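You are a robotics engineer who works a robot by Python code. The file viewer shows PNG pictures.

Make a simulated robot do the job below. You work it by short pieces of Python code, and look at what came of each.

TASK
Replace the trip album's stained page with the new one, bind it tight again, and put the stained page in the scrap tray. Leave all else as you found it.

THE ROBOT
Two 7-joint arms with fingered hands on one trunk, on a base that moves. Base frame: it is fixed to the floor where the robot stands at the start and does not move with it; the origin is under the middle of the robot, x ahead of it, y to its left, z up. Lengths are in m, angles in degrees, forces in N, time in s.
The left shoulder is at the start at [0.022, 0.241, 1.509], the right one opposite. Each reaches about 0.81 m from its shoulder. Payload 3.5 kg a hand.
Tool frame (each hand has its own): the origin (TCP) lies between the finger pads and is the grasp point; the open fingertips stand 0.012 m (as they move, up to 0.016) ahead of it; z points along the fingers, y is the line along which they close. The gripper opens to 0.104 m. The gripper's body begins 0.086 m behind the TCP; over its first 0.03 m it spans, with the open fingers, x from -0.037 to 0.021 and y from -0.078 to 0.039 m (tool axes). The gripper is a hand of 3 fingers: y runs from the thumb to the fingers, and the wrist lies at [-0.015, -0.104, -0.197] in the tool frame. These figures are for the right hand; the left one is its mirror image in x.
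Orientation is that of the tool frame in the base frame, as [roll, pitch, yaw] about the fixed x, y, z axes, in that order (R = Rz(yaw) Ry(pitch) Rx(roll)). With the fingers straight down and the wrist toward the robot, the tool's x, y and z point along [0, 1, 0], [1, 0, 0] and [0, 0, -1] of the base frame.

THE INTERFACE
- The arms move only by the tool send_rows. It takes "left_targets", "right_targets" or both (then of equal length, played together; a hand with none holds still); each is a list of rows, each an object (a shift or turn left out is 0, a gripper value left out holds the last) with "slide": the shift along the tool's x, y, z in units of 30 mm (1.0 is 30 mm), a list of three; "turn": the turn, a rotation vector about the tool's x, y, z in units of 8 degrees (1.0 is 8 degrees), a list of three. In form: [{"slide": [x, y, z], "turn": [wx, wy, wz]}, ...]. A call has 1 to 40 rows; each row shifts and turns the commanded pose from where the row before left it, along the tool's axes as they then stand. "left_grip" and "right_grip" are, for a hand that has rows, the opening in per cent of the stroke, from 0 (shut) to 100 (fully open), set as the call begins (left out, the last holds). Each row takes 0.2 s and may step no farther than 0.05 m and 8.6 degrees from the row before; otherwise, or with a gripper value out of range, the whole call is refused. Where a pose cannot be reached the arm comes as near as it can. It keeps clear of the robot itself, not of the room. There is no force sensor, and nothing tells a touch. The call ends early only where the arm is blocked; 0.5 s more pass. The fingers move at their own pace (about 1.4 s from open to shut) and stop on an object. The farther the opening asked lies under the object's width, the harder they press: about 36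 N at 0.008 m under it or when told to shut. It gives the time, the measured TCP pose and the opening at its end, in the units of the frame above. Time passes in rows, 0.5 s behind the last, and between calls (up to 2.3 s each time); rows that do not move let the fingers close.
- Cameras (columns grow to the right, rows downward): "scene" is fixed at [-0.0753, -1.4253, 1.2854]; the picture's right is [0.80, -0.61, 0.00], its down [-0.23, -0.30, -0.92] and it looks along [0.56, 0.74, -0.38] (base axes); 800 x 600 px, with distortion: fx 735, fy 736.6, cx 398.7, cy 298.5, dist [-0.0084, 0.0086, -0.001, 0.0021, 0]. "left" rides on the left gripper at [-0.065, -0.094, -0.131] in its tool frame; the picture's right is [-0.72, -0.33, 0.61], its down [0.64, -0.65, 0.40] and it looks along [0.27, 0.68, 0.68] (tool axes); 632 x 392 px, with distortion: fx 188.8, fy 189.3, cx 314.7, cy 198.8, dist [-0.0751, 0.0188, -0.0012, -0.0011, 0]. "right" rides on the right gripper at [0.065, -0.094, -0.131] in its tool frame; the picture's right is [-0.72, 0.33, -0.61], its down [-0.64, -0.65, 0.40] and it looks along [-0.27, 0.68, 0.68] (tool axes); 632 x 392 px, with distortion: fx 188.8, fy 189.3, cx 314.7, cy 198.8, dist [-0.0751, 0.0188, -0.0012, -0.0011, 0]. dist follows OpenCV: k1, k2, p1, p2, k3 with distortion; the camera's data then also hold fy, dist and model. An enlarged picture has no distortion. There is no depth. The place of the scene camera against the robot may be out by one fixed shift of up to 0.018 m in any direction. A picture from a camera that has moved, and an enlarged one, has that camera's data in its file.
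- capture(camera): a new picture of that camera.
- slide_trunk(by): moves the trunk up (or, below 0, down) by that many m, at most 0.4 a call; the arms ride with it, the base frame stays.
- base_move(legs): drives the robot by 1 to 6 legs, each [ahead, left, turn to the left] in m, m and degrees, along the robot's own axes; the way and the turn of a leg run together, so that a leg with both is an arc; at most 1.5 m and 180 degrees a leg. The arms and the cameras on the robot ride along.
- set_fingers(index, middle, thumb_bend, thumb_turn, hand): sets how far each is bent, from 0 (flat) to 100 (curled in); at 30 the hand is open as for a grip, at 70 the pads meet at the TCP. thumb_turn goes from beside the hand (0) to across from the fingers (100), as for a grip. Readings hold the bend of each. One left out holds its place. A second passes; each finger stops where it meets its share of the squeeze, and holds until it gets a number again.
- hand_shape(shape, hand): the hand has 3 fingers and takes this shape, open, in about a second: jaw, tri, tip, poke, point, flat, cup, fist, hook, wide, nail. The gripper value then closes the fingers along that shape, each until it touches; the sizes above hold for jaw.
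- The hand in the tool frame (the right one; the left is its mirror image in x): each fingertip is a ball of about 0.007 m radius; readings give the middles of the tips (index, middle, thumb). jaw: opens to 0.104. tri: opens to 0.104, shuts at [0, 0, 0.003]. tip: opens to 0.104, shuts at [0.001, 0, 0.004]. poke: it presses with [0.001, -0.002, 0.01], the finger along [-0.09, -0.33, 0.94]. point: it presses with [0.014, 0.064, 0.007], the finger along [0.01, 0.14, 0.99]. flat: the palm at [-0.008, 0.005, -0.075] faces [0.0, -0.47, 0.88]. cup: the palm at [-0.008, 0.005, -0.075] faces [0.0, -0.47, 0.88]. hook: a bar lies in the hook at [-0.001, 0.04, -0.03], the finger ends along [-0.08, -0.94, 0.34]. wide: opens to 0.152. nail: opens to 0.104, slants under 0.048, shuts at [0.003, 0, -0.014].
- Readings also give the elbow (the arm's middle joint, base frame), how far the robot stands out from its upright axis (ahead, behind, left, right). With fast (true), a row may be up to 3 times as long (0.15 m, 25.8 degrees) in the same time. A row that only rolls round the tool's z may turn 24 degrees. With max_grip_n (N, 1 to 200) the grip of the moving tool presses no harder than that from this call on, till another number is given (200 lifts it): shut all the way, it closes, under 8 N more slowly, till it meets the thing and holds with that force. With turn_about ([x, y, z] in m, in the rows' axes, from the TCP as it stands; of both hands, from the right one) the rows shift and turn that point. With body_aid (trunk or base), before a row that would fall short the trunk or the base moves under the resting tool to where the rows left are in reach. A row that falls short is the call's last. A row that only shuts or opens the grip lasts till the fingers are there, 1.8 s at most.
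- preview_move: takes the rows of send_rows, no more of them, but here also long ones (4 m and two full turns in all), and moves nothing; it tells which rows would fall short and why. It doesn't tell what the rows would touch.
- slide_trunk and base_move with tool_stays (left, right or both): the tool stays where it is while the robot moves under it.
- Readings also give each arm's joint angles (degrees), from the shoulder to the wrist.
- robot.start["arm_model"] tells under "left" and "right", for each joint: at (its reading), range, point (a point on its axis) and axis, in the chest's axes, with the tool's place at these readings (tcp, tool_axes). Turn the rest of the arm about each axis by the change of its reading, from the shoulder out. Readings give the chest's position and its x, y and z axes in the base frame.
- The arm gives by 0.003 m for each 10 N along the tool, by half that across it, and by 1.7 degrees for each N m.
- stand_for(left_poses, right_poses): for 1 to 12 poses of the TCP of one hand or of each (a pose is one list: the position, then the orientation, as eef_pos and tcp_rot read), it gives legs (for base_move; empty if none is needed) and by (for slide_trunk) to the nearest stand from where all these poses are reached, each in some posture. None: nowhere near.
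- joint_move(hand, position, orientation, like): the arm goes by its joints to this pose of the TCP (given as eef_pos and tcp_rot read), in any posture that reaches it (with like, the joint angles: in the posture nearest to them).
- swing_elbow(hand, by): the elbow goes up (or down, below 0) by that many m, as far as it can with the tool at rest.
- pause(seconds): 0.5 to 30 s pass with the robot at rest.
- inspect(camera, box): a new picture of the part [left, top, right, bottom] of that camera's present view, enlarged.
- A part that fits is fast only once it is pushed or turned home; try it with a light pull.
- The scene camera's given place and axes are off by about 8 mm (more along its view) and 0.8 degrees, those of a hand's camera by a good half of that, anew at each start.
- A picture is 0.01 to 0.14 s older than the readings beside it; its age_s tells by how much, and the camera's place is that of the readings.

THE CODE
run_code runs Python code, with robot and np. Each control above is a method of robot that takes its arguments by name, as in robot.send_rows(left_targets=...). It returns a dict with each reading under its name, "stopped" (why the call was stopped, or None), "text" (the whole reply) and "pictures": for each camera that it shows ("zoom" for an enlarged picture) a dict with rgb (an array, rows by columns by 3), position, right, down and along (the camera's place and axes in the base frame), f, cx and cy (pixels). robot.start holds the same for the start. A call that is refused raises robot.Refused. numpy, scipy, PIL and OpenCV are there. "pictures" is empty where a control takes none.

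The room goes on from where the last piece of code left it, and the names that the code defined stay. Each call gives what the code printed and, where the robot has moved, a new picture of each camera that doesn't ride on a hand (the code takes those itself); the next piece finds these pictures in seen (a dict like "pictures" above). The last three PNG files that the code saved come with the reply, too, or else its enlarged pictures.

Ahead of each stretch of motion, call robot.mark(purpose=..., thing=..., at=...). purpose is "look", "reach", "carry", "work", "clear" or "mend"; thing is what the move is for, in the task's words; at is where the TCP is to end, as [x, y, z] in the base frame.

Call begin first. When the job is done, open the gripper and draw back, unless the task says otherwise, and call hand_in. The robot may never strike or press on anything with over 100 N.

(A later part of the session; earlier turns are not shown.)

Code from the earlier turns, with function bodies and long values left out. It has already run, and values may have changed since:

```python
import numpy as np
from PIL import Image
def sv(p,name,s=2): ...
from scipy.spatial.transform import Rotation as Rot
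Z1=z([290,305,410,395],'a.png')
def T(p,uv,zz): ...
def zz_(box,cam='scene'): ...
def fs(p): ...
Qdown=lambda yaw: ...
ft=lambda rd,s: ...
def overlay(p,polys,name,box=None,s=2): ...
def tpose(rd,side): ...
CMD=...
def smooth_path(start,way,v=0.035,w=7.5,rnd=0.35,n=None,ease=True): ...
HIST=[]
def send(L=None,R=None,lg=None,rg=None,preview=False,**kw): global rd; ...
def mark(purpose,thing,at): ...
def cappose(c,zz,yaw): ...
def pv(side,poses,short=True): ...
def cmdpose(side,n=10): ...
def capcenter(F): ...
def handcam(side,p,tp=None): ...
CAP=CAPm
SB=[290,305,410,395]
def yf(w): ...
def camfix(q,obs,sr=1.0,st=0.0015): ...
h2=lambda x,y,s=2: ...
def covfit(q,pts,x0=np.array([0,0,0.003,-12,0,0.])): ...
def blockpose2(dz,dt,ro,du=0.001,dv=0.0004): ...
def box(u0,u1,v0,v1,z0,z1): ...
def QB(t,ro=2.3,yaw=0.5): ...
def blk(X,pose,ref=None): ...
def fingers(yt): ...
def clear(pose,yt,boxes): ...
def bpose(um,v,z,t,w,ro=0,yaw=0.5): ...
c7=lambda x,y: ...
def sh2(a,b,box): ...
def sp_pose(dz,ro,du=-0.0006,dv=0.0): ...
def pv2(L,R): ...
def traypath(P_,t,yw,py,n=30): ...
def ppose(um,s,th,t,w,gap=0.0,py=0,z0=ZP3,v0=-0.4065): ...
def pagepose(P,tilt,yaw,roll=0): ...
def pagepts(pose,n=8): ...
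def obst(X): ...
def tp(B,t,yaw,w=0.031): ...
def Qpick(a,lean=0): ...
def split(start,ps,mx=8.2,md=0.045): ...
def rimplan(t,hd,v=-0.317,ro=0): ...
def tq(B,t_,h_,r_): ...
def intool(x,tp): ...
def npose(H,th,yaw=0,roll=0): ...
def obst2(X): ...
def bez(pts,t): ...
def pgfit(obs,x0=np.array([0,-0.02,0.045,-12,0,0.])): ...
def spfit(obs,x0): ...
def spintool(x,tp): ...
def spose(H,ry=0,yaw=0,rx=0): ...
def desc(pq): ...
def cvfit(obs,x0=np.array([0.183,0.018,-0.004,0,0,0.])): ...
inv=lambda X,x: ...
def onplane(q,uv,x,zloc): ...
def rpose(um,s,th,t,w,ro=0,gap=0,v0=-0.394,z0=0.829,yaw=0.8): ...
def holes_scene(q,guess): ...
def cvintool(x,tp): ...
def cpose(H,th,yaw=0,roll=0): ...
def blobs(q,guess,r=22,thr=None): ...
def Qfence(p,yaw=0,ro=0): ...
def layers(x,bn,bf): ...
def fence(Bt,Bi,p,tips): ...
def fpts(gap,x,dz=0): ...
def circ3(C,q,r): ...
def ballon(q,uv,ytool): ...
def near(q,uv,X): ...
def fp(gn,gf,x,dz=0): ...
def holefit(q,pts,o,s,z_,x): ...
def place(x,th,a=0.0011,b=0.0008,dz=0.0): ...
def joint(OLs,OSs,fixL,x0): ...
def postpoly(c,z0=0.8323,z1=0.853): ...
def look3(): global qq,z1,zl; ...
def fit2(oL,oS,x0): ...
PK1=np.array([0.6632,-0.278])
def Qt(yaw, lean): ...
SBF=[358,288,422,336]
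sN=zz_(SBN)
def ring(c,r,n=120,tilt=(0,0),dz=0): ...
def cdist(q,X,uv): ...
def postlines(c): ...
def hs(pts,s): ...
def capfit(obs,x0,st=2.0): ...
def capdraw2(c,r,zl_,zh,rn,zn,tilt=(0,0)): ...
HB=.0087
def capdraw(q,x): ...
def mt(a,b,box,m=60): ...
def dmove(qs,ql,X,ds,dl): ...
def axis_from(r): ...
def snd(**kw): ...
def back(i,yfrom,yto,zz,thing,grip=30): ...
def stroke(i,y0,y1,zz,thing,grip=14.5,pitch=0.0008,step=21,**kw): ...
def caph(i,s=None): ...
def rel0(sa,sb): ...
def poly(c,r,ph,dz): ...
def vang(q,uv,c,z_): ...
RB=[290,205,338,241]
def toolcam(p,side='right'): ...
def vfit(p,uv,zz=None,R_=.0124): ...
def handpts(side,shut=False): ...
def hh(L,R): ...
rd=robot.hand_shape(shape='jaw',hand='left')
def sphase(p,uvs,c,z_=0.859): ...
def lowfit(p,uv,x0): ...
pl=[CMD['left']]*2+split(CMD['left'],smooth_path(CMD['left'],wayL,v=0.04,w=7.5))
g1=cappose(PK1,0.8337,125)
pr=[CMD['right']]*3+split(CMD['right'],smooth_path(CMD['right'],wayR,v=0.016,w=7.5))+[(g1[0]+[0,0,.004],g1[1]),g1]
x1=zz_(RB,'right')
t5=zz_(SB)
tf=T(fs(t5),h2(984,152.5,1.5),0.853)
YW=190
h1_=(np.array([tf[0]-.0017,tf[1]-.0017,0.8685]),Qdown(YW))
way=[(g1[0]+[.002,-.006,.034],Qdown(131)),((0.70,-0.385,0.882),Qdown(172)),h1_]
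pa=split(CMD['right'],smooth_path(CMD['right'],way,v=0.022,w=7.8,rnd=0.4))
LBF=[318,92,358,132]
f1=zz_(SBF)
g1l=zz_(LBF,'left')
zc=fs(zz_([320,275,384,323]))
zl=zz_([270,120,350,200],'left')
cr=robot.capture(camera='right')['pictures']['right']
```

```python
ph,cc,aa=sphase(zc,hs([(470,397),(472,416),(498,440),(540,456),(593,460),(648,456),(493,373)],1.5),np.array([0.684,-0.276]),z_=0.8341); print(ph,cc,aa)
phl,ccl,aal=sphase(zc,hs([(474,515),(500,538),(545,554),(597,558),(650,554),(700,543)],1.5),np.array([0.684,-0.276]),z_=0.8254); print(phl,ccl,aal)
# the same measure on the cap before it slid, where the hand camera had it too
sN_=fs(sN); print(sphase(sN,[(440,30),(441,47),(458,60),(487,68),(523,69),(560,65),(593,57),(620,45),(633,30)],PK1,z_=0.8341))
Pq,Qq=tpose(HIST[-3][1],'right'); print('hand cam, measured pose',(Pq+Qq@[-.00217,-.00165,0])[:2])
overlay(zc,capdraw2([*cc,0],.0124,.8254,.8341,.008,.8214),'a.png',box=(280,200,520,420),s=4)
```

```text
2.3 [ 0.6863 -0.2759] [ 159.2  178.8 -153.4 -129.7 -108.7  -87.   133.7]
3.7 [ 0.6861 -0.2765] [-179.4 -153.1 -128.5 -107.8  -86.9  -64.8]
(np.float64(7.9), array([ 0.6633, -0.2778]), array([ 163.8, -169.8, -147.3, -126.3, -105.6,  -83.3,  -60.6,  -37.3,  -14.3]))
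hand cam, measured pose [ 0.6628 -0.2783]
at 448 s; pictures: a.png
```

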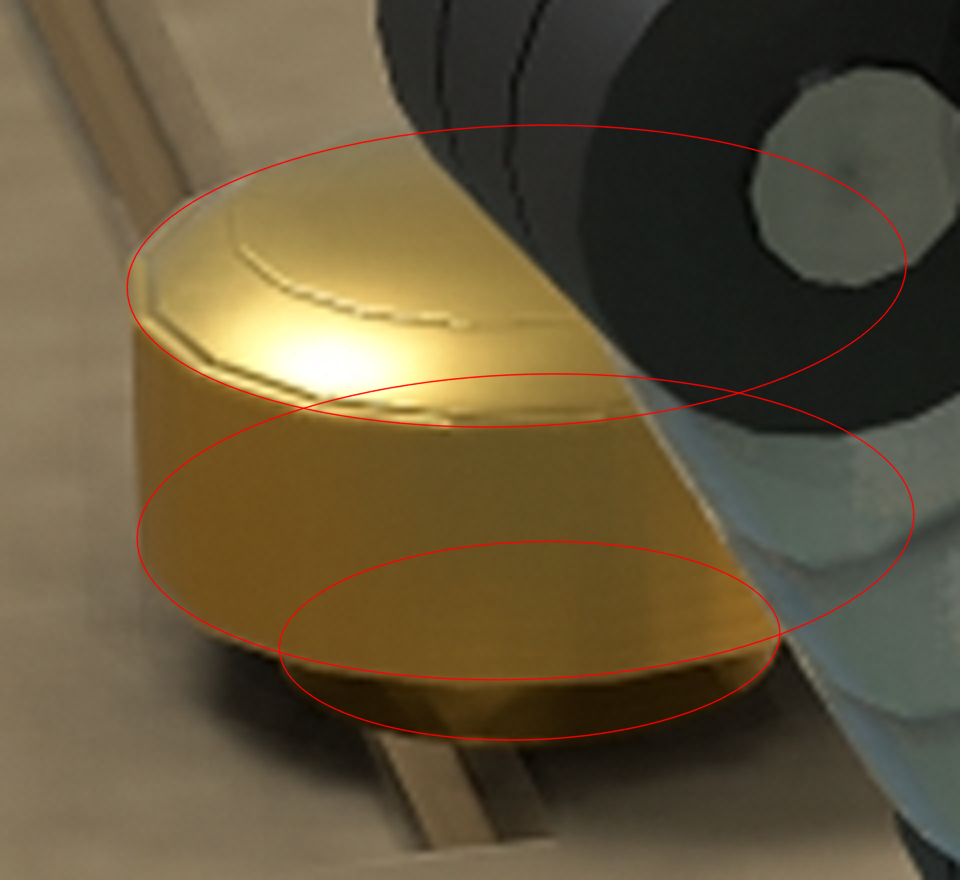

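```python
CMD['right']=cmdpose('right'); print(CMD['right'][0])
OFF=np.array([-0.0018,0.0008,0.]); PK2=np.array([0.6857,-0.2767])
for yw in (190,175,160,145):
    g2=cappose(PK2,0.8345,yw); P0,Q0=CMD['right']
    way=[(P0+[-.002,.012,.012],Qdown(190+(yw-190)*.1)),(g2[0]+[.003,-.014,.034],Qdown(yw)),(g2[0]+[0,0,.013],g2[1])]
    pr=split(CMD['right'],smooth_path(CMD['right'],way,v=0.025,w=7.5))+[(g2[0]+[0,0,.004],g2[1]),g2]
    t_=pv('right',pr); print(yw,len(pr),t_[:100])
    if t_.startswith('every'): break
mark('mend','far screw cap',g2[0]); send(R=pr,rg=33)
x2=zz_(RB,'right'); sv(x2,'b.png',2)
```

```text
[ 0.7108 -0.4177  0.8682]
190 10 every row is in reach
right t 450.5 at [ 0.6856 -0.2782  0.8346] err mm [-1.2  0.1  0.1] deg [-0.1 -0.1  0.5] w 0.0333 q [60.1, -3.8, -90.4, 39.4, 96.2, -89.0, -130.0]
at 450 s; pictures: scene, b.png
```

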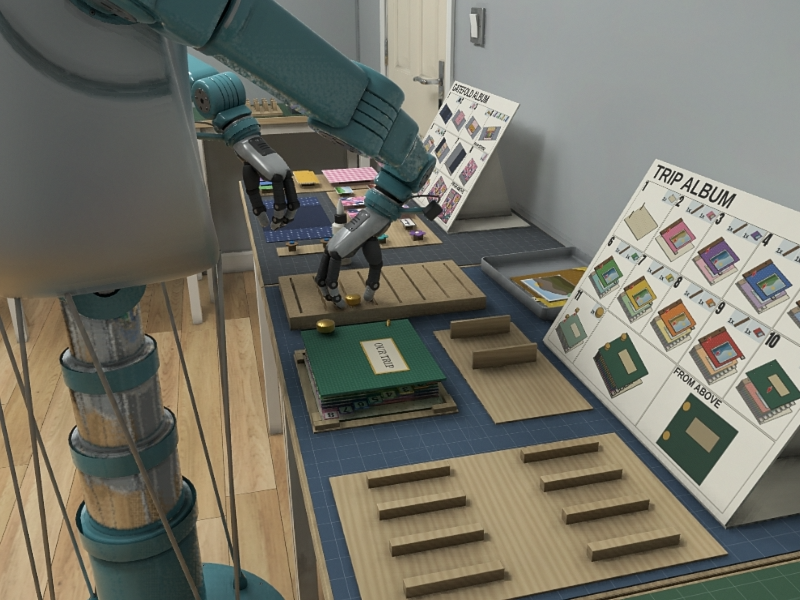

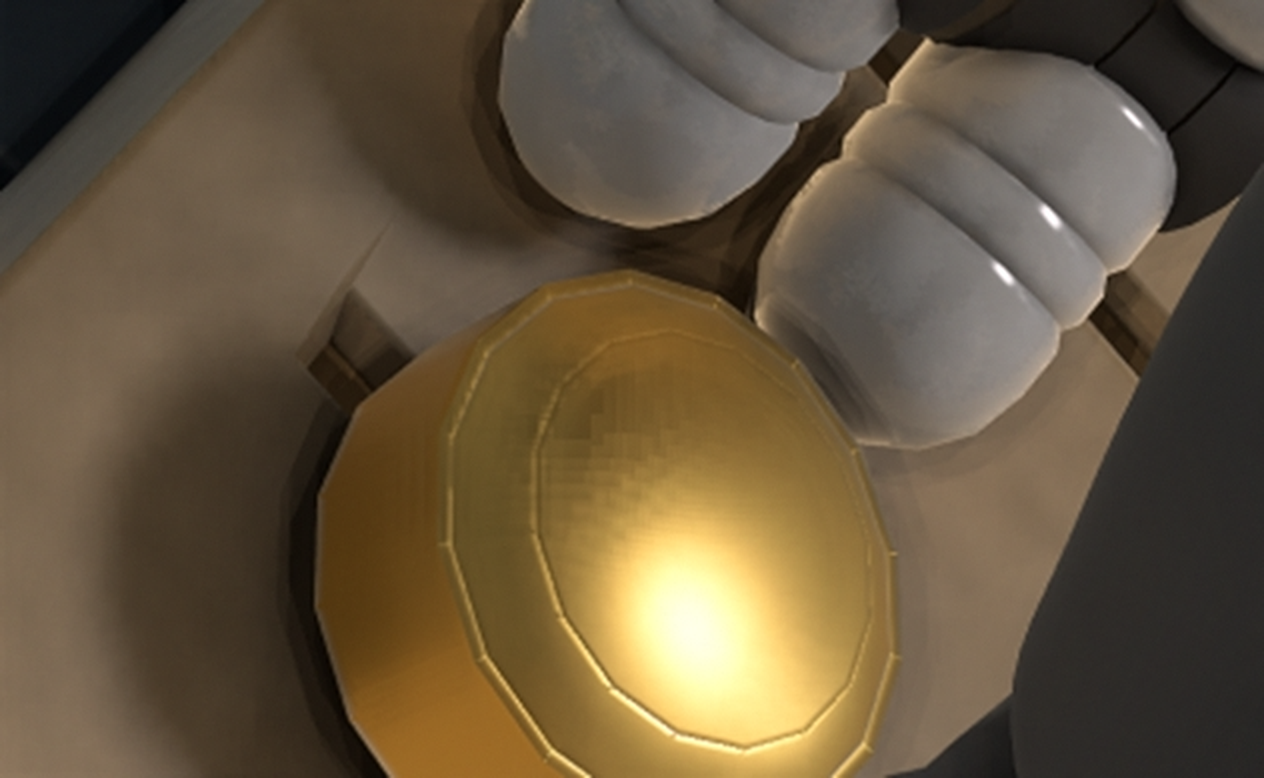

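```python
vx=vfit(x2,hs([(630,268),(544,280),(477,342),(440,434),(440,545),(478,660),(717,295),(797,360),(860,449),(897,553),(901,657),(873,750)],2))
P0,Q0=CMD['right']; d=Q0@np.array([vx[0]+.0015,vx[1]-.0008,0]); print(d*1e3)
mark('reach','far screw cap',P0+d); send(R=[(P0+d,Q0)]*3,rg=14.5,max_grip_n=12)
print(ft(rd,'right').ravel(),capcenter(ft(rd,'right')))
x3=zz_(RB,'right'); sv(x3,'b.png',2)
```

```text
cap in tool mm [-2.45  0.38 -1.85] phase 7.7 rms 0.75
[0.2431 1.0116 0.    ]
right t 451.5 at [ 0.6863 -0.2765  0.8336] err mm [-0.8  0.8 -0.9] deg [-0.1 -0.2  0.3] w 0.0212 q [60.1, -4.1, -90.3, 38.9, 96.2, -89.0, -130.2]
[ 0.0057  0.0163  0.0044 -0.0113  0.0158  0.0032 -0.0003 -0.0154  0.0029] [-0.0024  0.0021  0.0093]
at 452 s; pictures: scene, b.png
```

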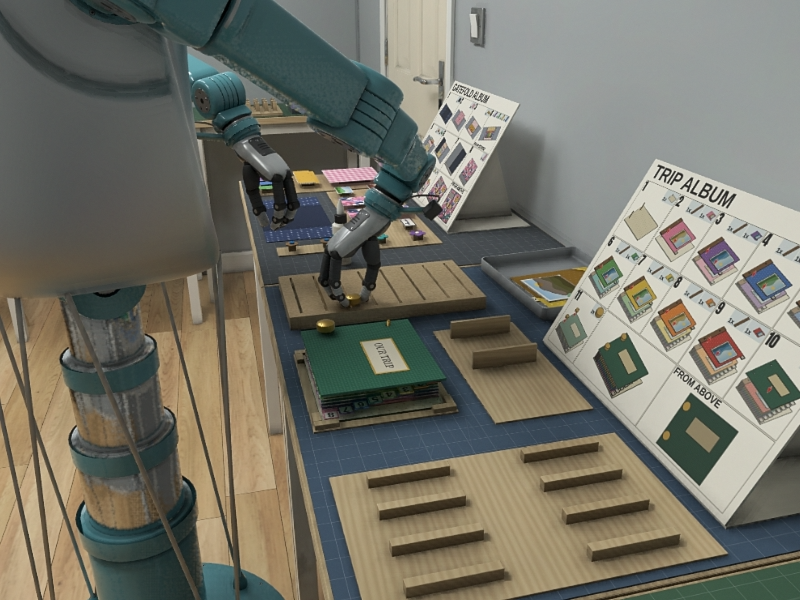

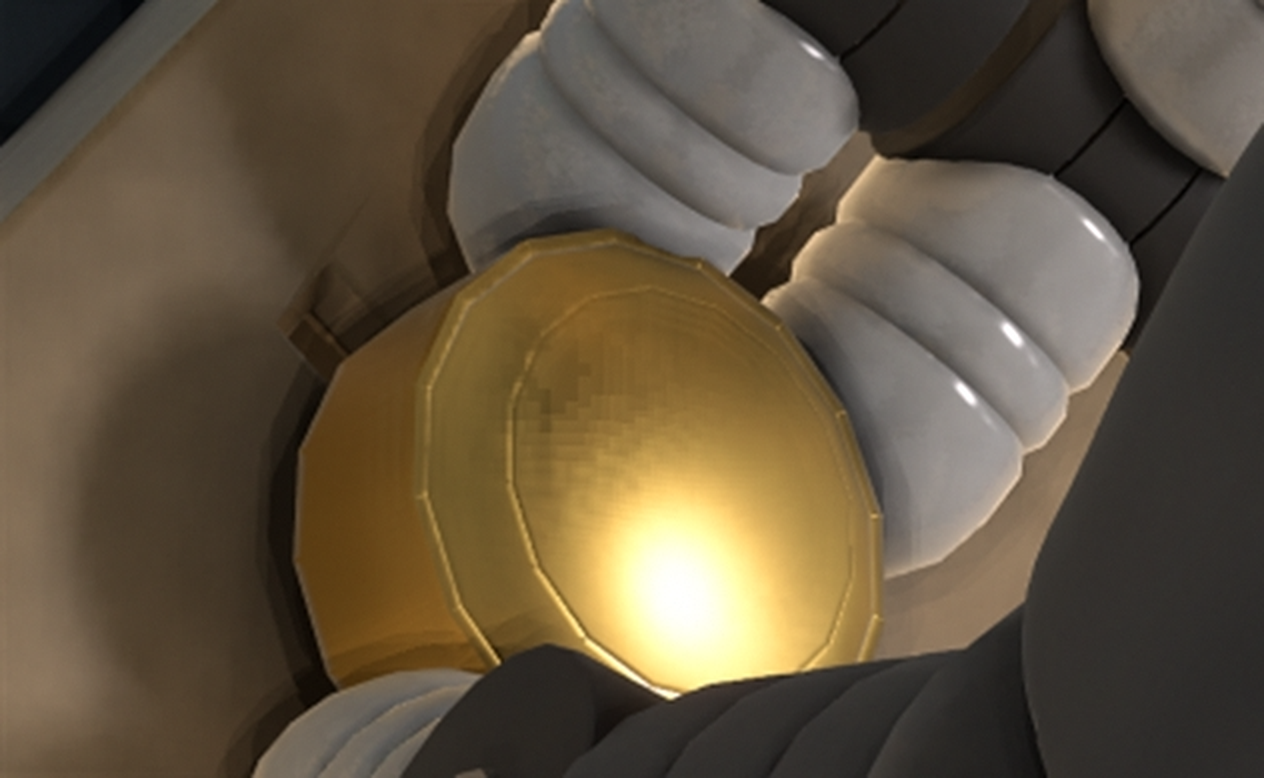

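```python
vy=vfit(x3,hs([(611,227),(524,239),(456,297),(416,388),(416,496),(452,612),(701,257),(783,324),(846,412),(882,516),(884,619)],2))
CAP[1]=np.array([0.7105,-0.4167]); Q0=Qdown(190)
tp=np.r_[CAP[1],0.8685]-Q0@np.array([vy[0],vy[1],0]); print(tp)
P0=CMD['right'][0]
way=[(P0+[.001,-.006,.036],Q0),(tp+[-.003,.02,.012],Q0),(tp,Q0)]
pa=smooth_path(CMD['right'],way,v=0.022,w=7.8,rnd=0.4); print(len(pa),pv('right',pa))
mark('carry','far screw cap',tp-[0,0,.008]); send(R=pa)
print(ft(rd,'right').ravel(),capcenter(ft(rd,'right')))
f2=zz_(SBF); g2l=zz_(LBF,'left'); sv(f2,'a.png',1.5); sv(g2l,'b.png',2); x4=zz_(RB,'right'); sv(x4,'c.png',1)
```

```text
cap in tool mm [-0.19  0.36 -3.13] phase 8.5 rms 1.14
[ 0.7109 -0.4168  0.8685]
10 every row is in reach
right t 454.1 at [ 0.71   -0.4176  0.868 ] err mm [-0.9 -0.8 -0.5] deg [-0.1 -0.1  0.3] w 0.0205 q [62.7, 27.4, -91.4, 76.4, 98.1, -88.9, -124.3]
[ 0.0057  0.0163  0.0044 -0.011   0.0147  0.0029 -0.0003 -0.0154  0.0029] [-0.0013  0.0019  0.009 ]
at 454 s; pictures: scene, a.png, b.png, c.png
```

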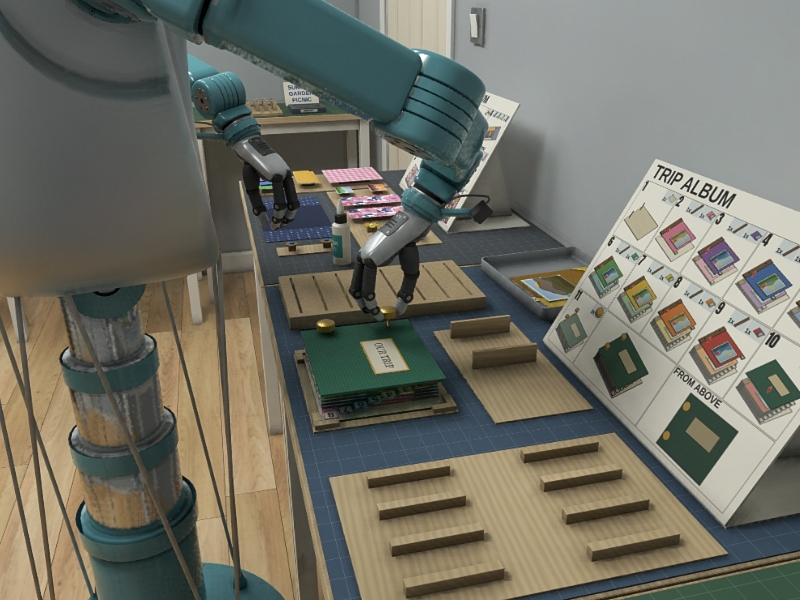

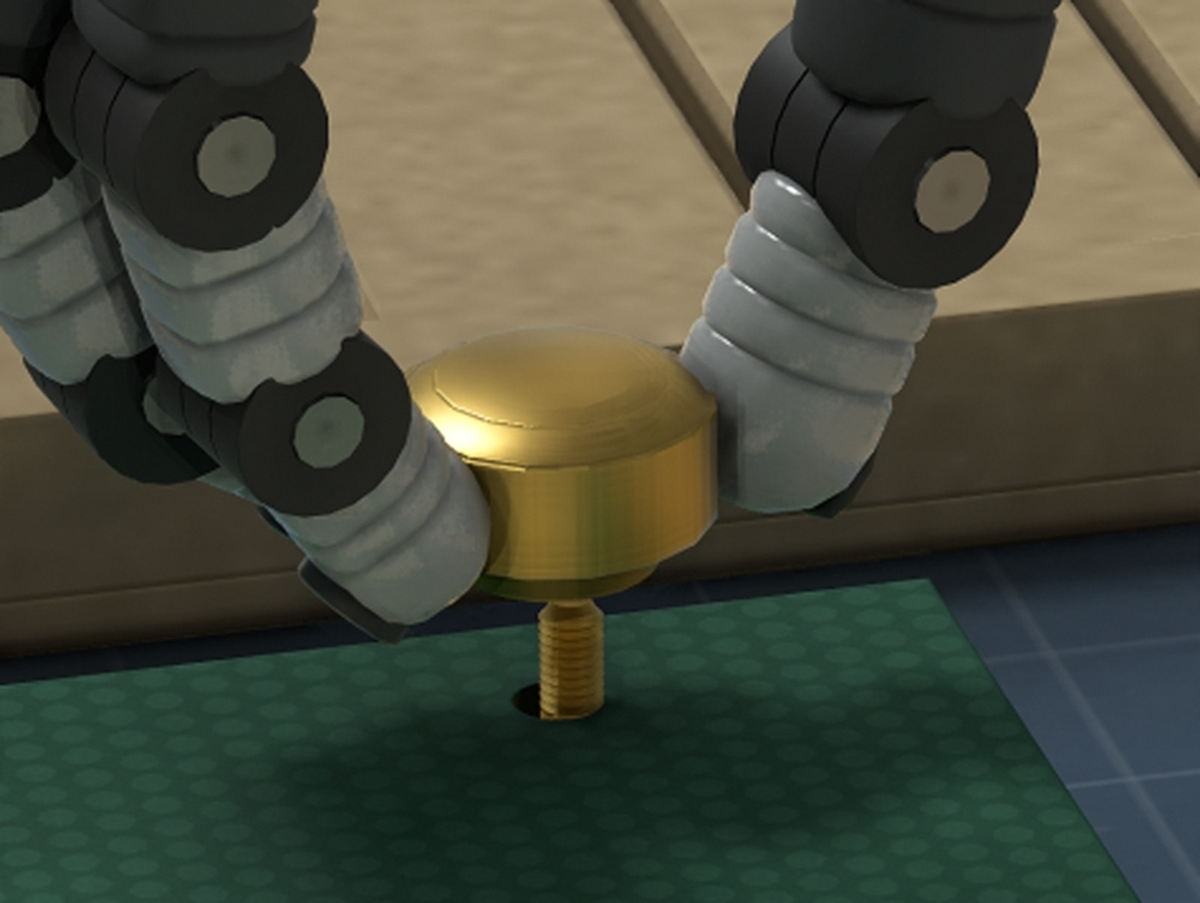

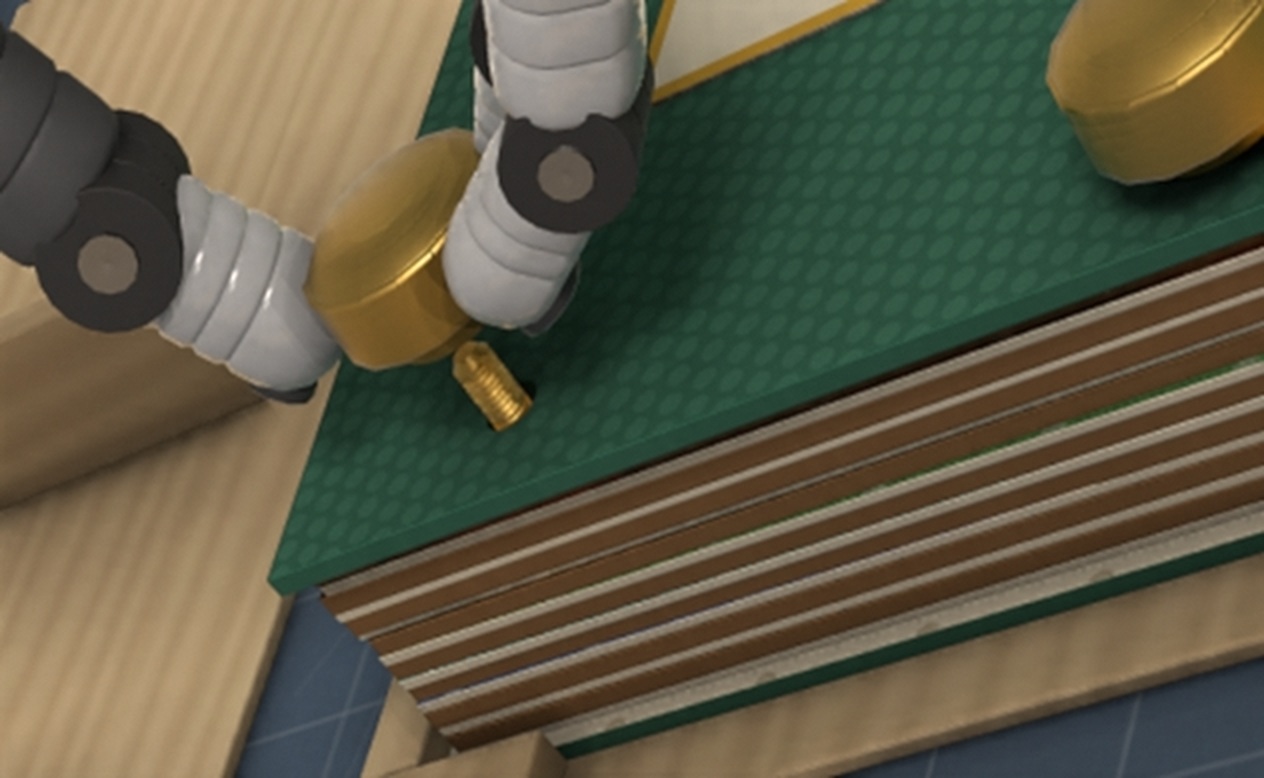

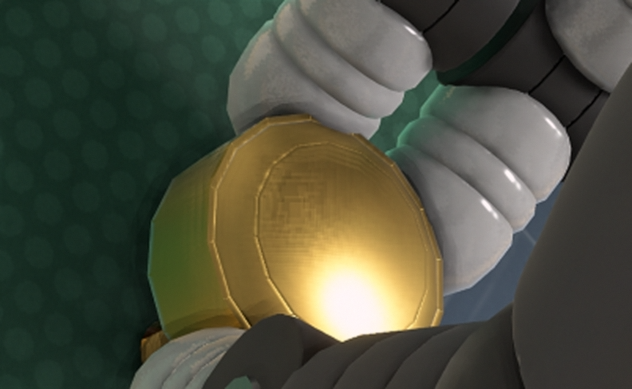

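```python
qs=fs(f2); ql=handcam('left',g2l); TIPF=np.array([0.7111,-0.4186,0.853]); PFx=TIPF[:2]
fxs=camfix(qs,[(qs,h2(571,598.5,1.5),TIPF)],sr=5,st=0.0003); fxl=camfix(ql,[(ql,h2(469,350,2),TIPF)],sr=5,st=0.003)
qs=fxs(qs); ql=fxl(ql)
obs=[(qs,hs([(470,463),(526,470),(587,467),(643,456),(688,437),(714,413),(716,394)],1.5),.0124,HB),
     (qs,hs([(492,578),(530,582),(590,580),(648,568),(695,545),(717,518)],1.5),.0124,0),
     (qs,hs([(490,594),(540,601),(590,599),(630,588),(657,566)],1.5),.008,-.004),
     (ql,hs([(304,288),(322,305),(355,302),(398,281),(438,247),(472,133)],2),.0124,HB),
     (ql,hs([(354,363),(376,369),(410,363),(450,338),(468,321)],2),.0124,0)]
xc=capfit(obs,np.array([0.711,-0.4186,0.86,0,0]))
nb=xc[:3]+Rot.from_rotvec(np.radians([xc[3],xc[4],0])).apply([0,0,-.004]); print('neck bottom rel tip',(nb-TIPF)*1e3)
a_=overlay(qs,capdraw(qs,xc)+postlines(PFx),None,box=(235,190,515,510),s=2.5); b_=overlay(ql,capdraw(ql,xc)+postlines(PFx),None,box=(120,40,300,240),s=4)
Image.fromarray(np.concatenate([a_[:800],b_[:800]],1)).save('a.png')
```

```text
camfix [-0.     -0.     -0.     -0.0076  0.0084  0.0049] [-0.  0.]
camfix [-0.     -0.      0.     -0.1241  0.0889 -0.2184] [ 0. -0.]
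[ 0.7096 -0.4204  0.8616  1.5031 -1.0336] [-1.9 -2.2 -2.8 -2.6 -1.9 -0.6 -1.4  2.3  2.4  2.4  2.3  1.6 -0.   1.5  0.4  0.9  1.  -0.7  1.8 -0.5 -1.8 -1.7 -2.  -1.6  2.7  1.   1.  -0.4 -1.5
  0.8 -0.5]
neck bottom rel tip [-1.3829 -1.6521  4.6316]
at 454 s; pictures: a.png
```

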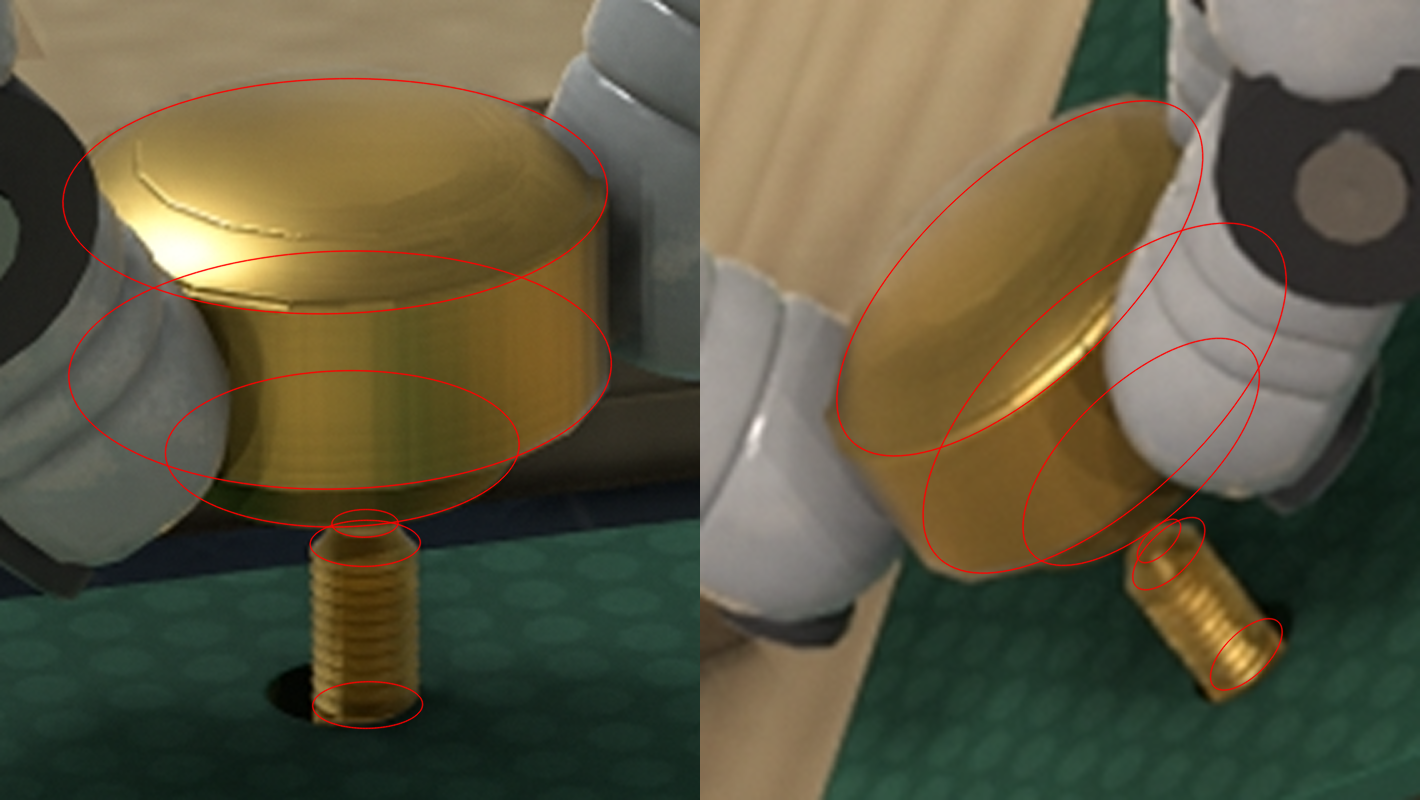

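```python
P0,Q0=CMD['right']; d=np.array([.0015,.0017,-.003])
send(R=[(P0+d*[.7,.7,.35],Q0),(P0+d,Q0)])
f3=zz_(SBF); g3l=zz_(LBF,'left')
ds=mt(f2,f3,(330,240,465,385),40); dl=mt(g2l,g3l,(160,95,220,175),30); bg=mt(g2l,g3l,(400,150,600,330),8); print(ds,dl,bg)
dm=dmove(qs,ql,xc[:3],ds,dl-bg); print('neck rel tip',(nb+dm-TIPF)*1e3)
```

```text
right t 455.0 at [ 0.7104 -0.4169  0.8662] err mm [-2.  -1.8  0.7] deg [-0.1 -0.2  0.4] w 0.0196 q [62.5, 26.6, -91.4, 75.2, 98.0, -88.9, -124.7]
[-0.38 11.65  0.97] [ 4.22 25.16  0.97] [0.21 0.06 1.  ]
move mm [ 0.72  3.83 -3.32] res [-0.8  0.9 -2.5 -0.4]
neck rel tip [-0.6629  2.1829  1.3113]
at 455 s; pictures: scene, 2181_zoom.png, 2182_zoom.png
```

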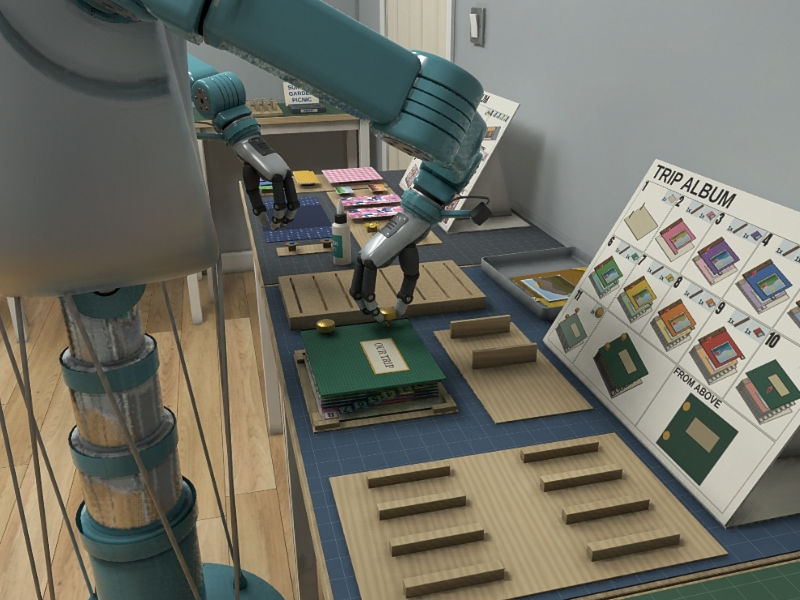

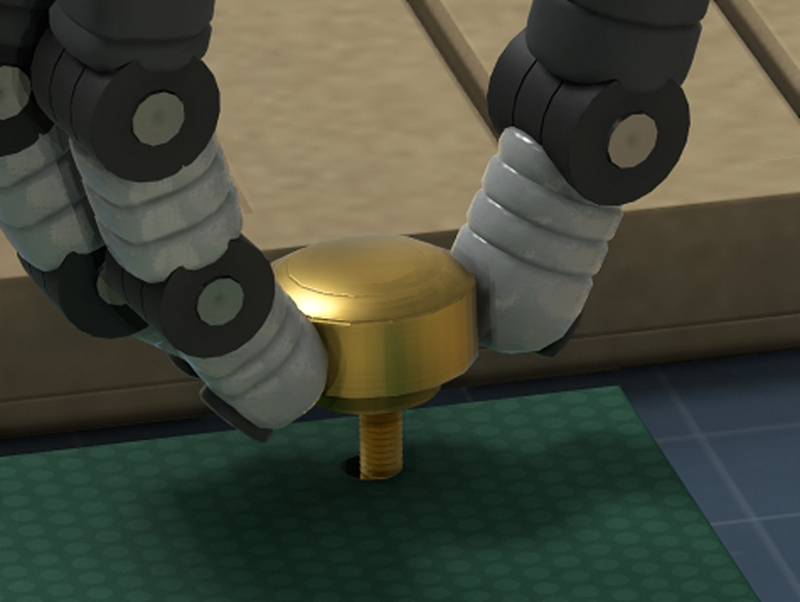

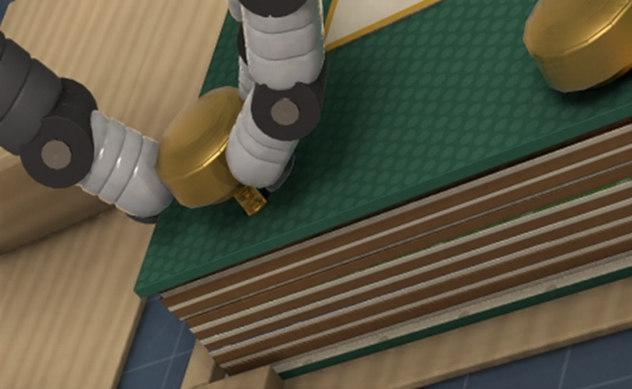

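```python
x5=zz_(RB,'right'); sv(x5,'b.png',2); print(ft(rd,'right').ravel())
print(mt(x4,x5,(200,130,400,320),60))
xg=xc+np.r_[dm,0,0]; qs2=fxs(fs(f3)); ql2=fxl(handcam('left',g3l))
a_=overlay(qs2,capdraw(qs2,xg)+postlines(PFx),None,box=(235,190,515,510),s=2.5); b_=overlay(ql2,capdraw(ql2,xg)+postlines(PFx),None,box=(120,40,300,240),s=4)
Image.fromarray(np.concatenate([a_[:800],b_[:800]],1)).save('a.png')
```

```text
[ 0.0057  0.0163  0.0044 -0.0109  0.0145  0.0033 -0.0003 -0.0154  0.0029]
[4.63 4.29 0.96]
at 455 s; pictures: b.png, a.png
```

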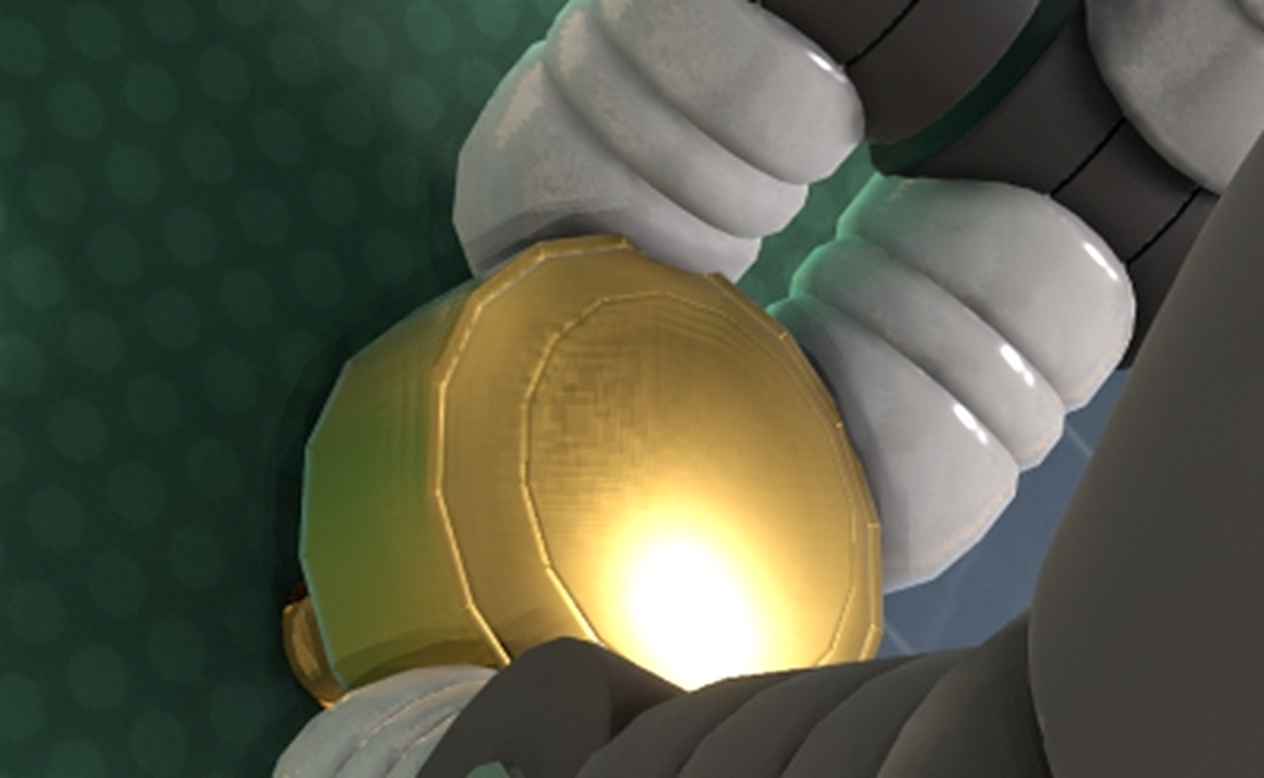

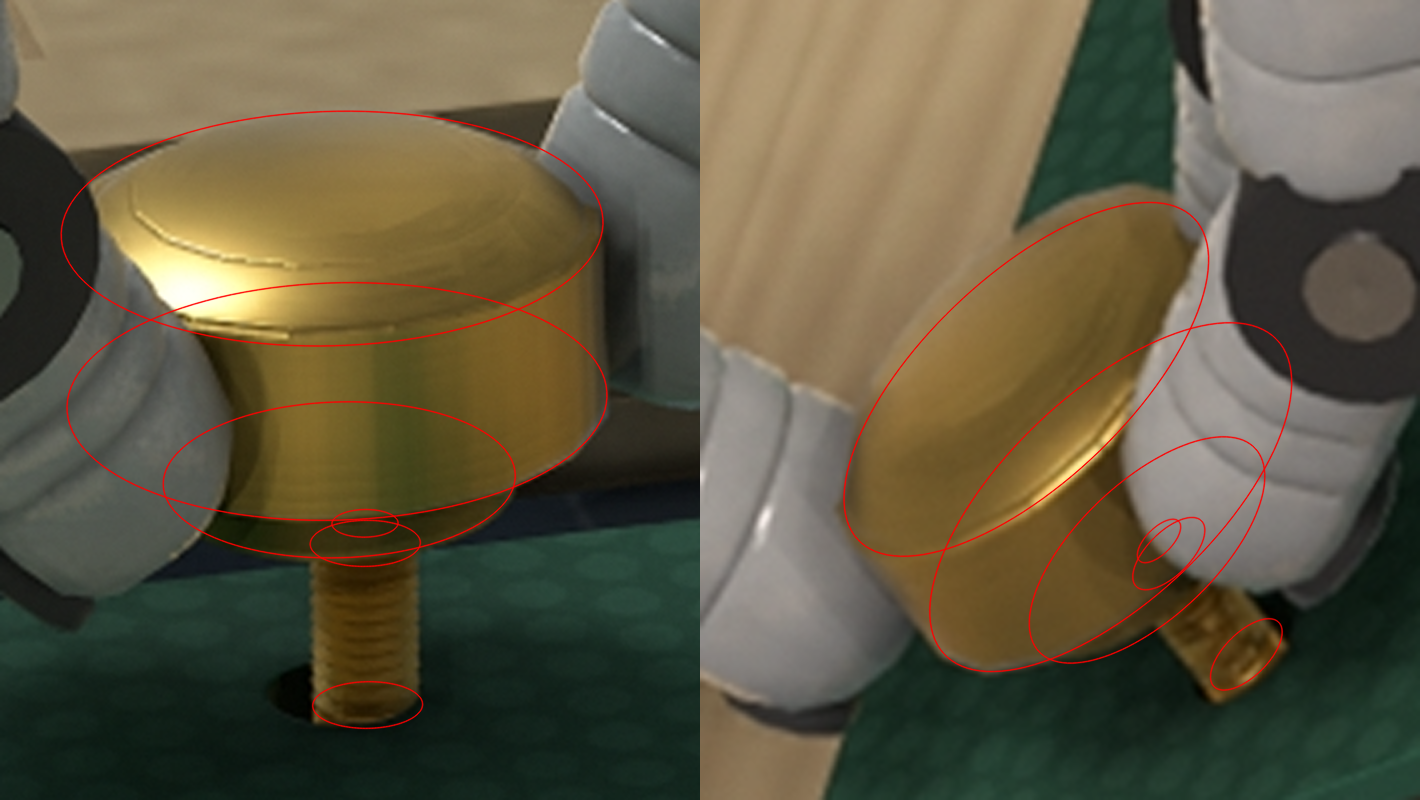

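```python
P0,Q0=CMD['right']; d=np.array([.0006,-.0014,-.0006])
send(R=[(P0+d*.5,Q0),(P0+d,Q0)])
f4=zz_(SBF); g4l=zz_(LBF,'left')
ds=mt(f2,f4,(330,240,465,385),40); dl=mt(g2l,g4l,(160,95,220,175),36); bg=mt(g2l,g4l,(400,150,600,330),8); print(ds,dl,bg)
dm=dmove(qs,ql,xc[:3],ds,dl-bg); print('neck rel tip',(nb+dm-TIPF)*1e3)
xg=xc+np.r_[dm,0,0]; qs2=fxs(fs(f4)); ql2=fxl(handcam('left',g4l))
a_=overlay(qs2,capdraw(qs2,xg)+postlines(PFx),None,box=(235,190,515,510),s=2.5); b_=overlay(ql2,capdraw(ql2,xg)+postlines(PFx),None,box=(120,40,300,240),s=4)
Image.fromarray(np.concatenate([a_[:800],b_[:800]],1)).save('a.png')
```

```text
right t 455.6 at [ 0.7124 -0.4173  0.8654] err mm [-0.6 -0.7  0.5] deg [-0.1 -0.2  0.3] w 0.0196 q [62.6, 26.6, -91.4, 74.8, 98.0, -89.0, -125.0]
[14.6  14.82  0.97] [ 1.1  24.14  0.96] [-0.26 -0.08  1.  ]
move mm [ 2.18  2.78 -3.46] res [-1.1  1.2 -3.3 -0.5]
neck rel tip [0.7967 1.126  1.1668]
at 456 s; pictures: scene, a.png
```

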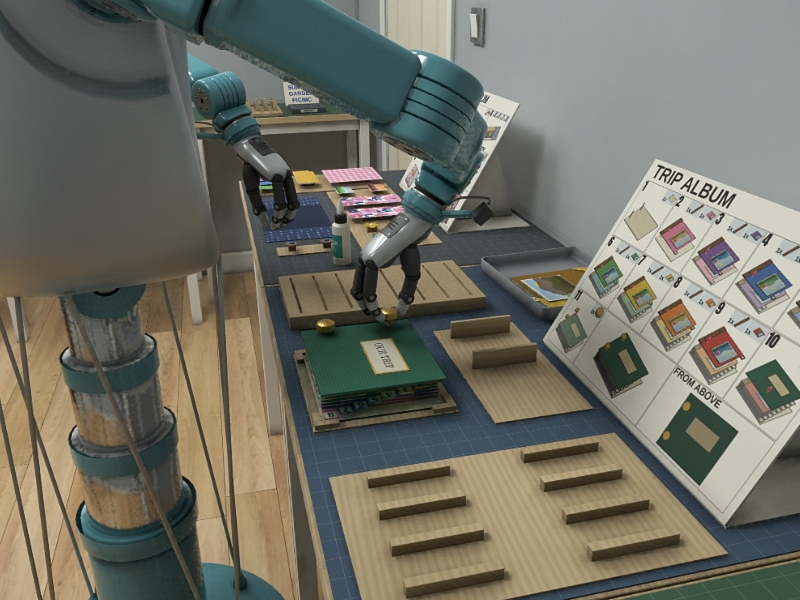

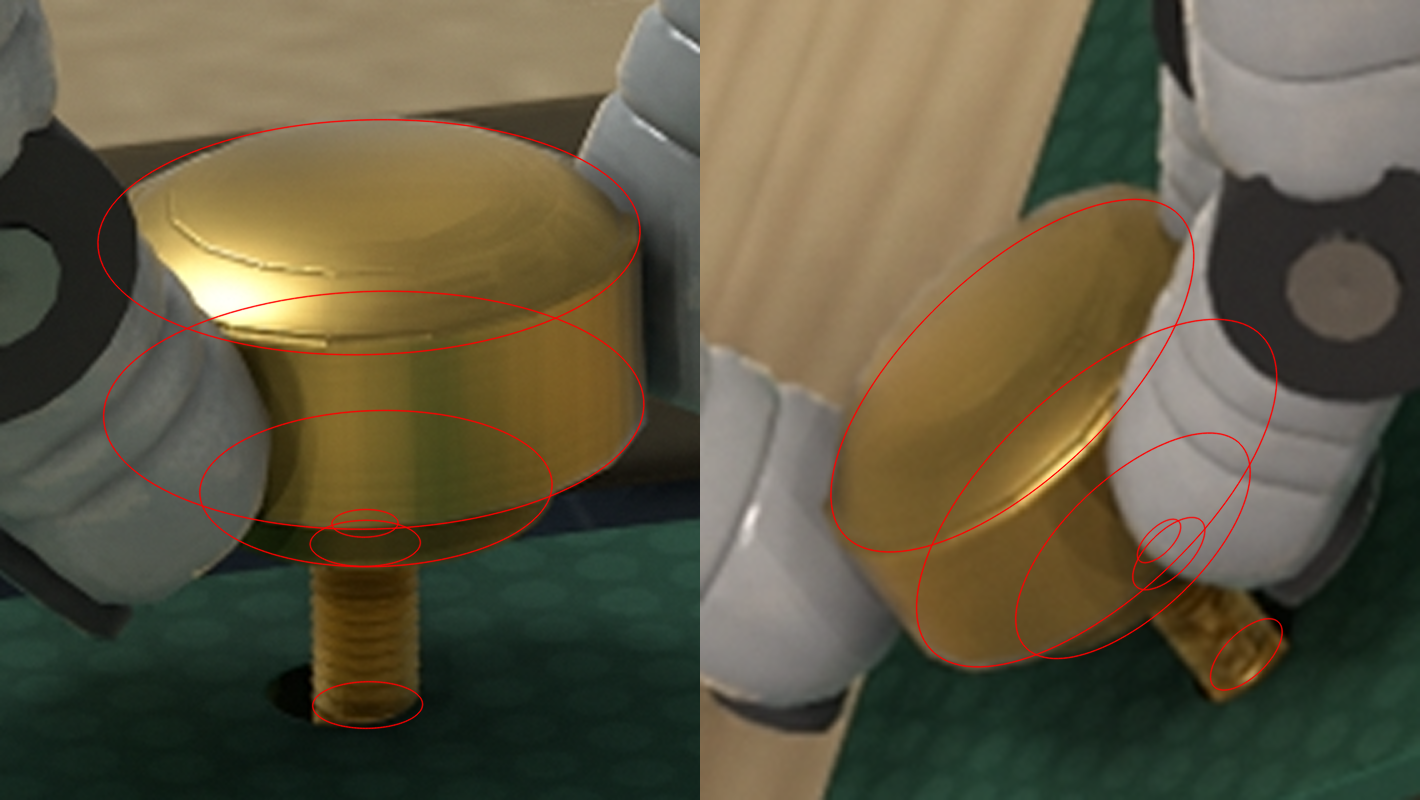

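```python
P0,Q0=CMD['right']
send(R=[(P0+[-.0006,-.0009,-.0006],Q0),(P0+[-.0007,-.001,-.002],Q0),(P0+[-.0007,-.001,-.004],Q0),(P0+[-.0007,-.001,-.0058],Q0)])
f5=zz_(SBF); g5l=zz_(LBF,'left')
ds=mt(f2,f5,(330,240,465,385),80); dl=mt(g2l,g5l,(160,95,220,175),60); bg=mt(g2l,g5l,(400,150,600,330),8); print(ds,dl,bg)
dm=dmove(qs,ql,xc[:3],ds,dl-bg); print('neck rel tip',(nb+dm-TIPF)*1e3); print(ft(rd,'right').ravel(),capcenter(ft(rd,'right')))
xg=xc+np.r_[dm,0,0]; qs2=fxs(fs(f5)); ql2=fxl(handcam('left',g5l))
a_=overlay(qs2,capdraw(qs2,xg)+postlines(PFx),None,box=(235,190,515,510),s=2.5); b_=overlay(ql2,capdraw(ql2,xg)+postlines(PFx),None,box=(120,40,300,240),s=4)
Image.fromarray(np.concatenate([a_[:800],b_[:800]],1)).save('a.png'); x6=zz_(RB,'right'); sv(x6,'b.png',2)
```

```text
right t 456.9 at [ 0.7117 -0.418   0.8606] err mm [-0.6 -0.5  1.5] deg [-0.1 -0.2  0.3] w 0.0196 q [61.9, 26.4, -91.4, 74.1, 97.6, -88.5, -125.6]
[12.33 57.1   0.95] [15.43 36.42  0.96] [-0.9   0.02  1.  ]
move mm [ 1.65  1.99 -8.34] res [-1.2  1.3 -3.7 -0.5]
neck rel tip [ 0.265   0.3404 -3.7039]
[ 0.0063  0.0155  0.0039 -0.0109  0.0145  0.0033 -0.0009 -0.0171  0.0025] [-0.0015  0.0008  0.0096]
at 457 s; pictures: scene, a.png, b.png
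```

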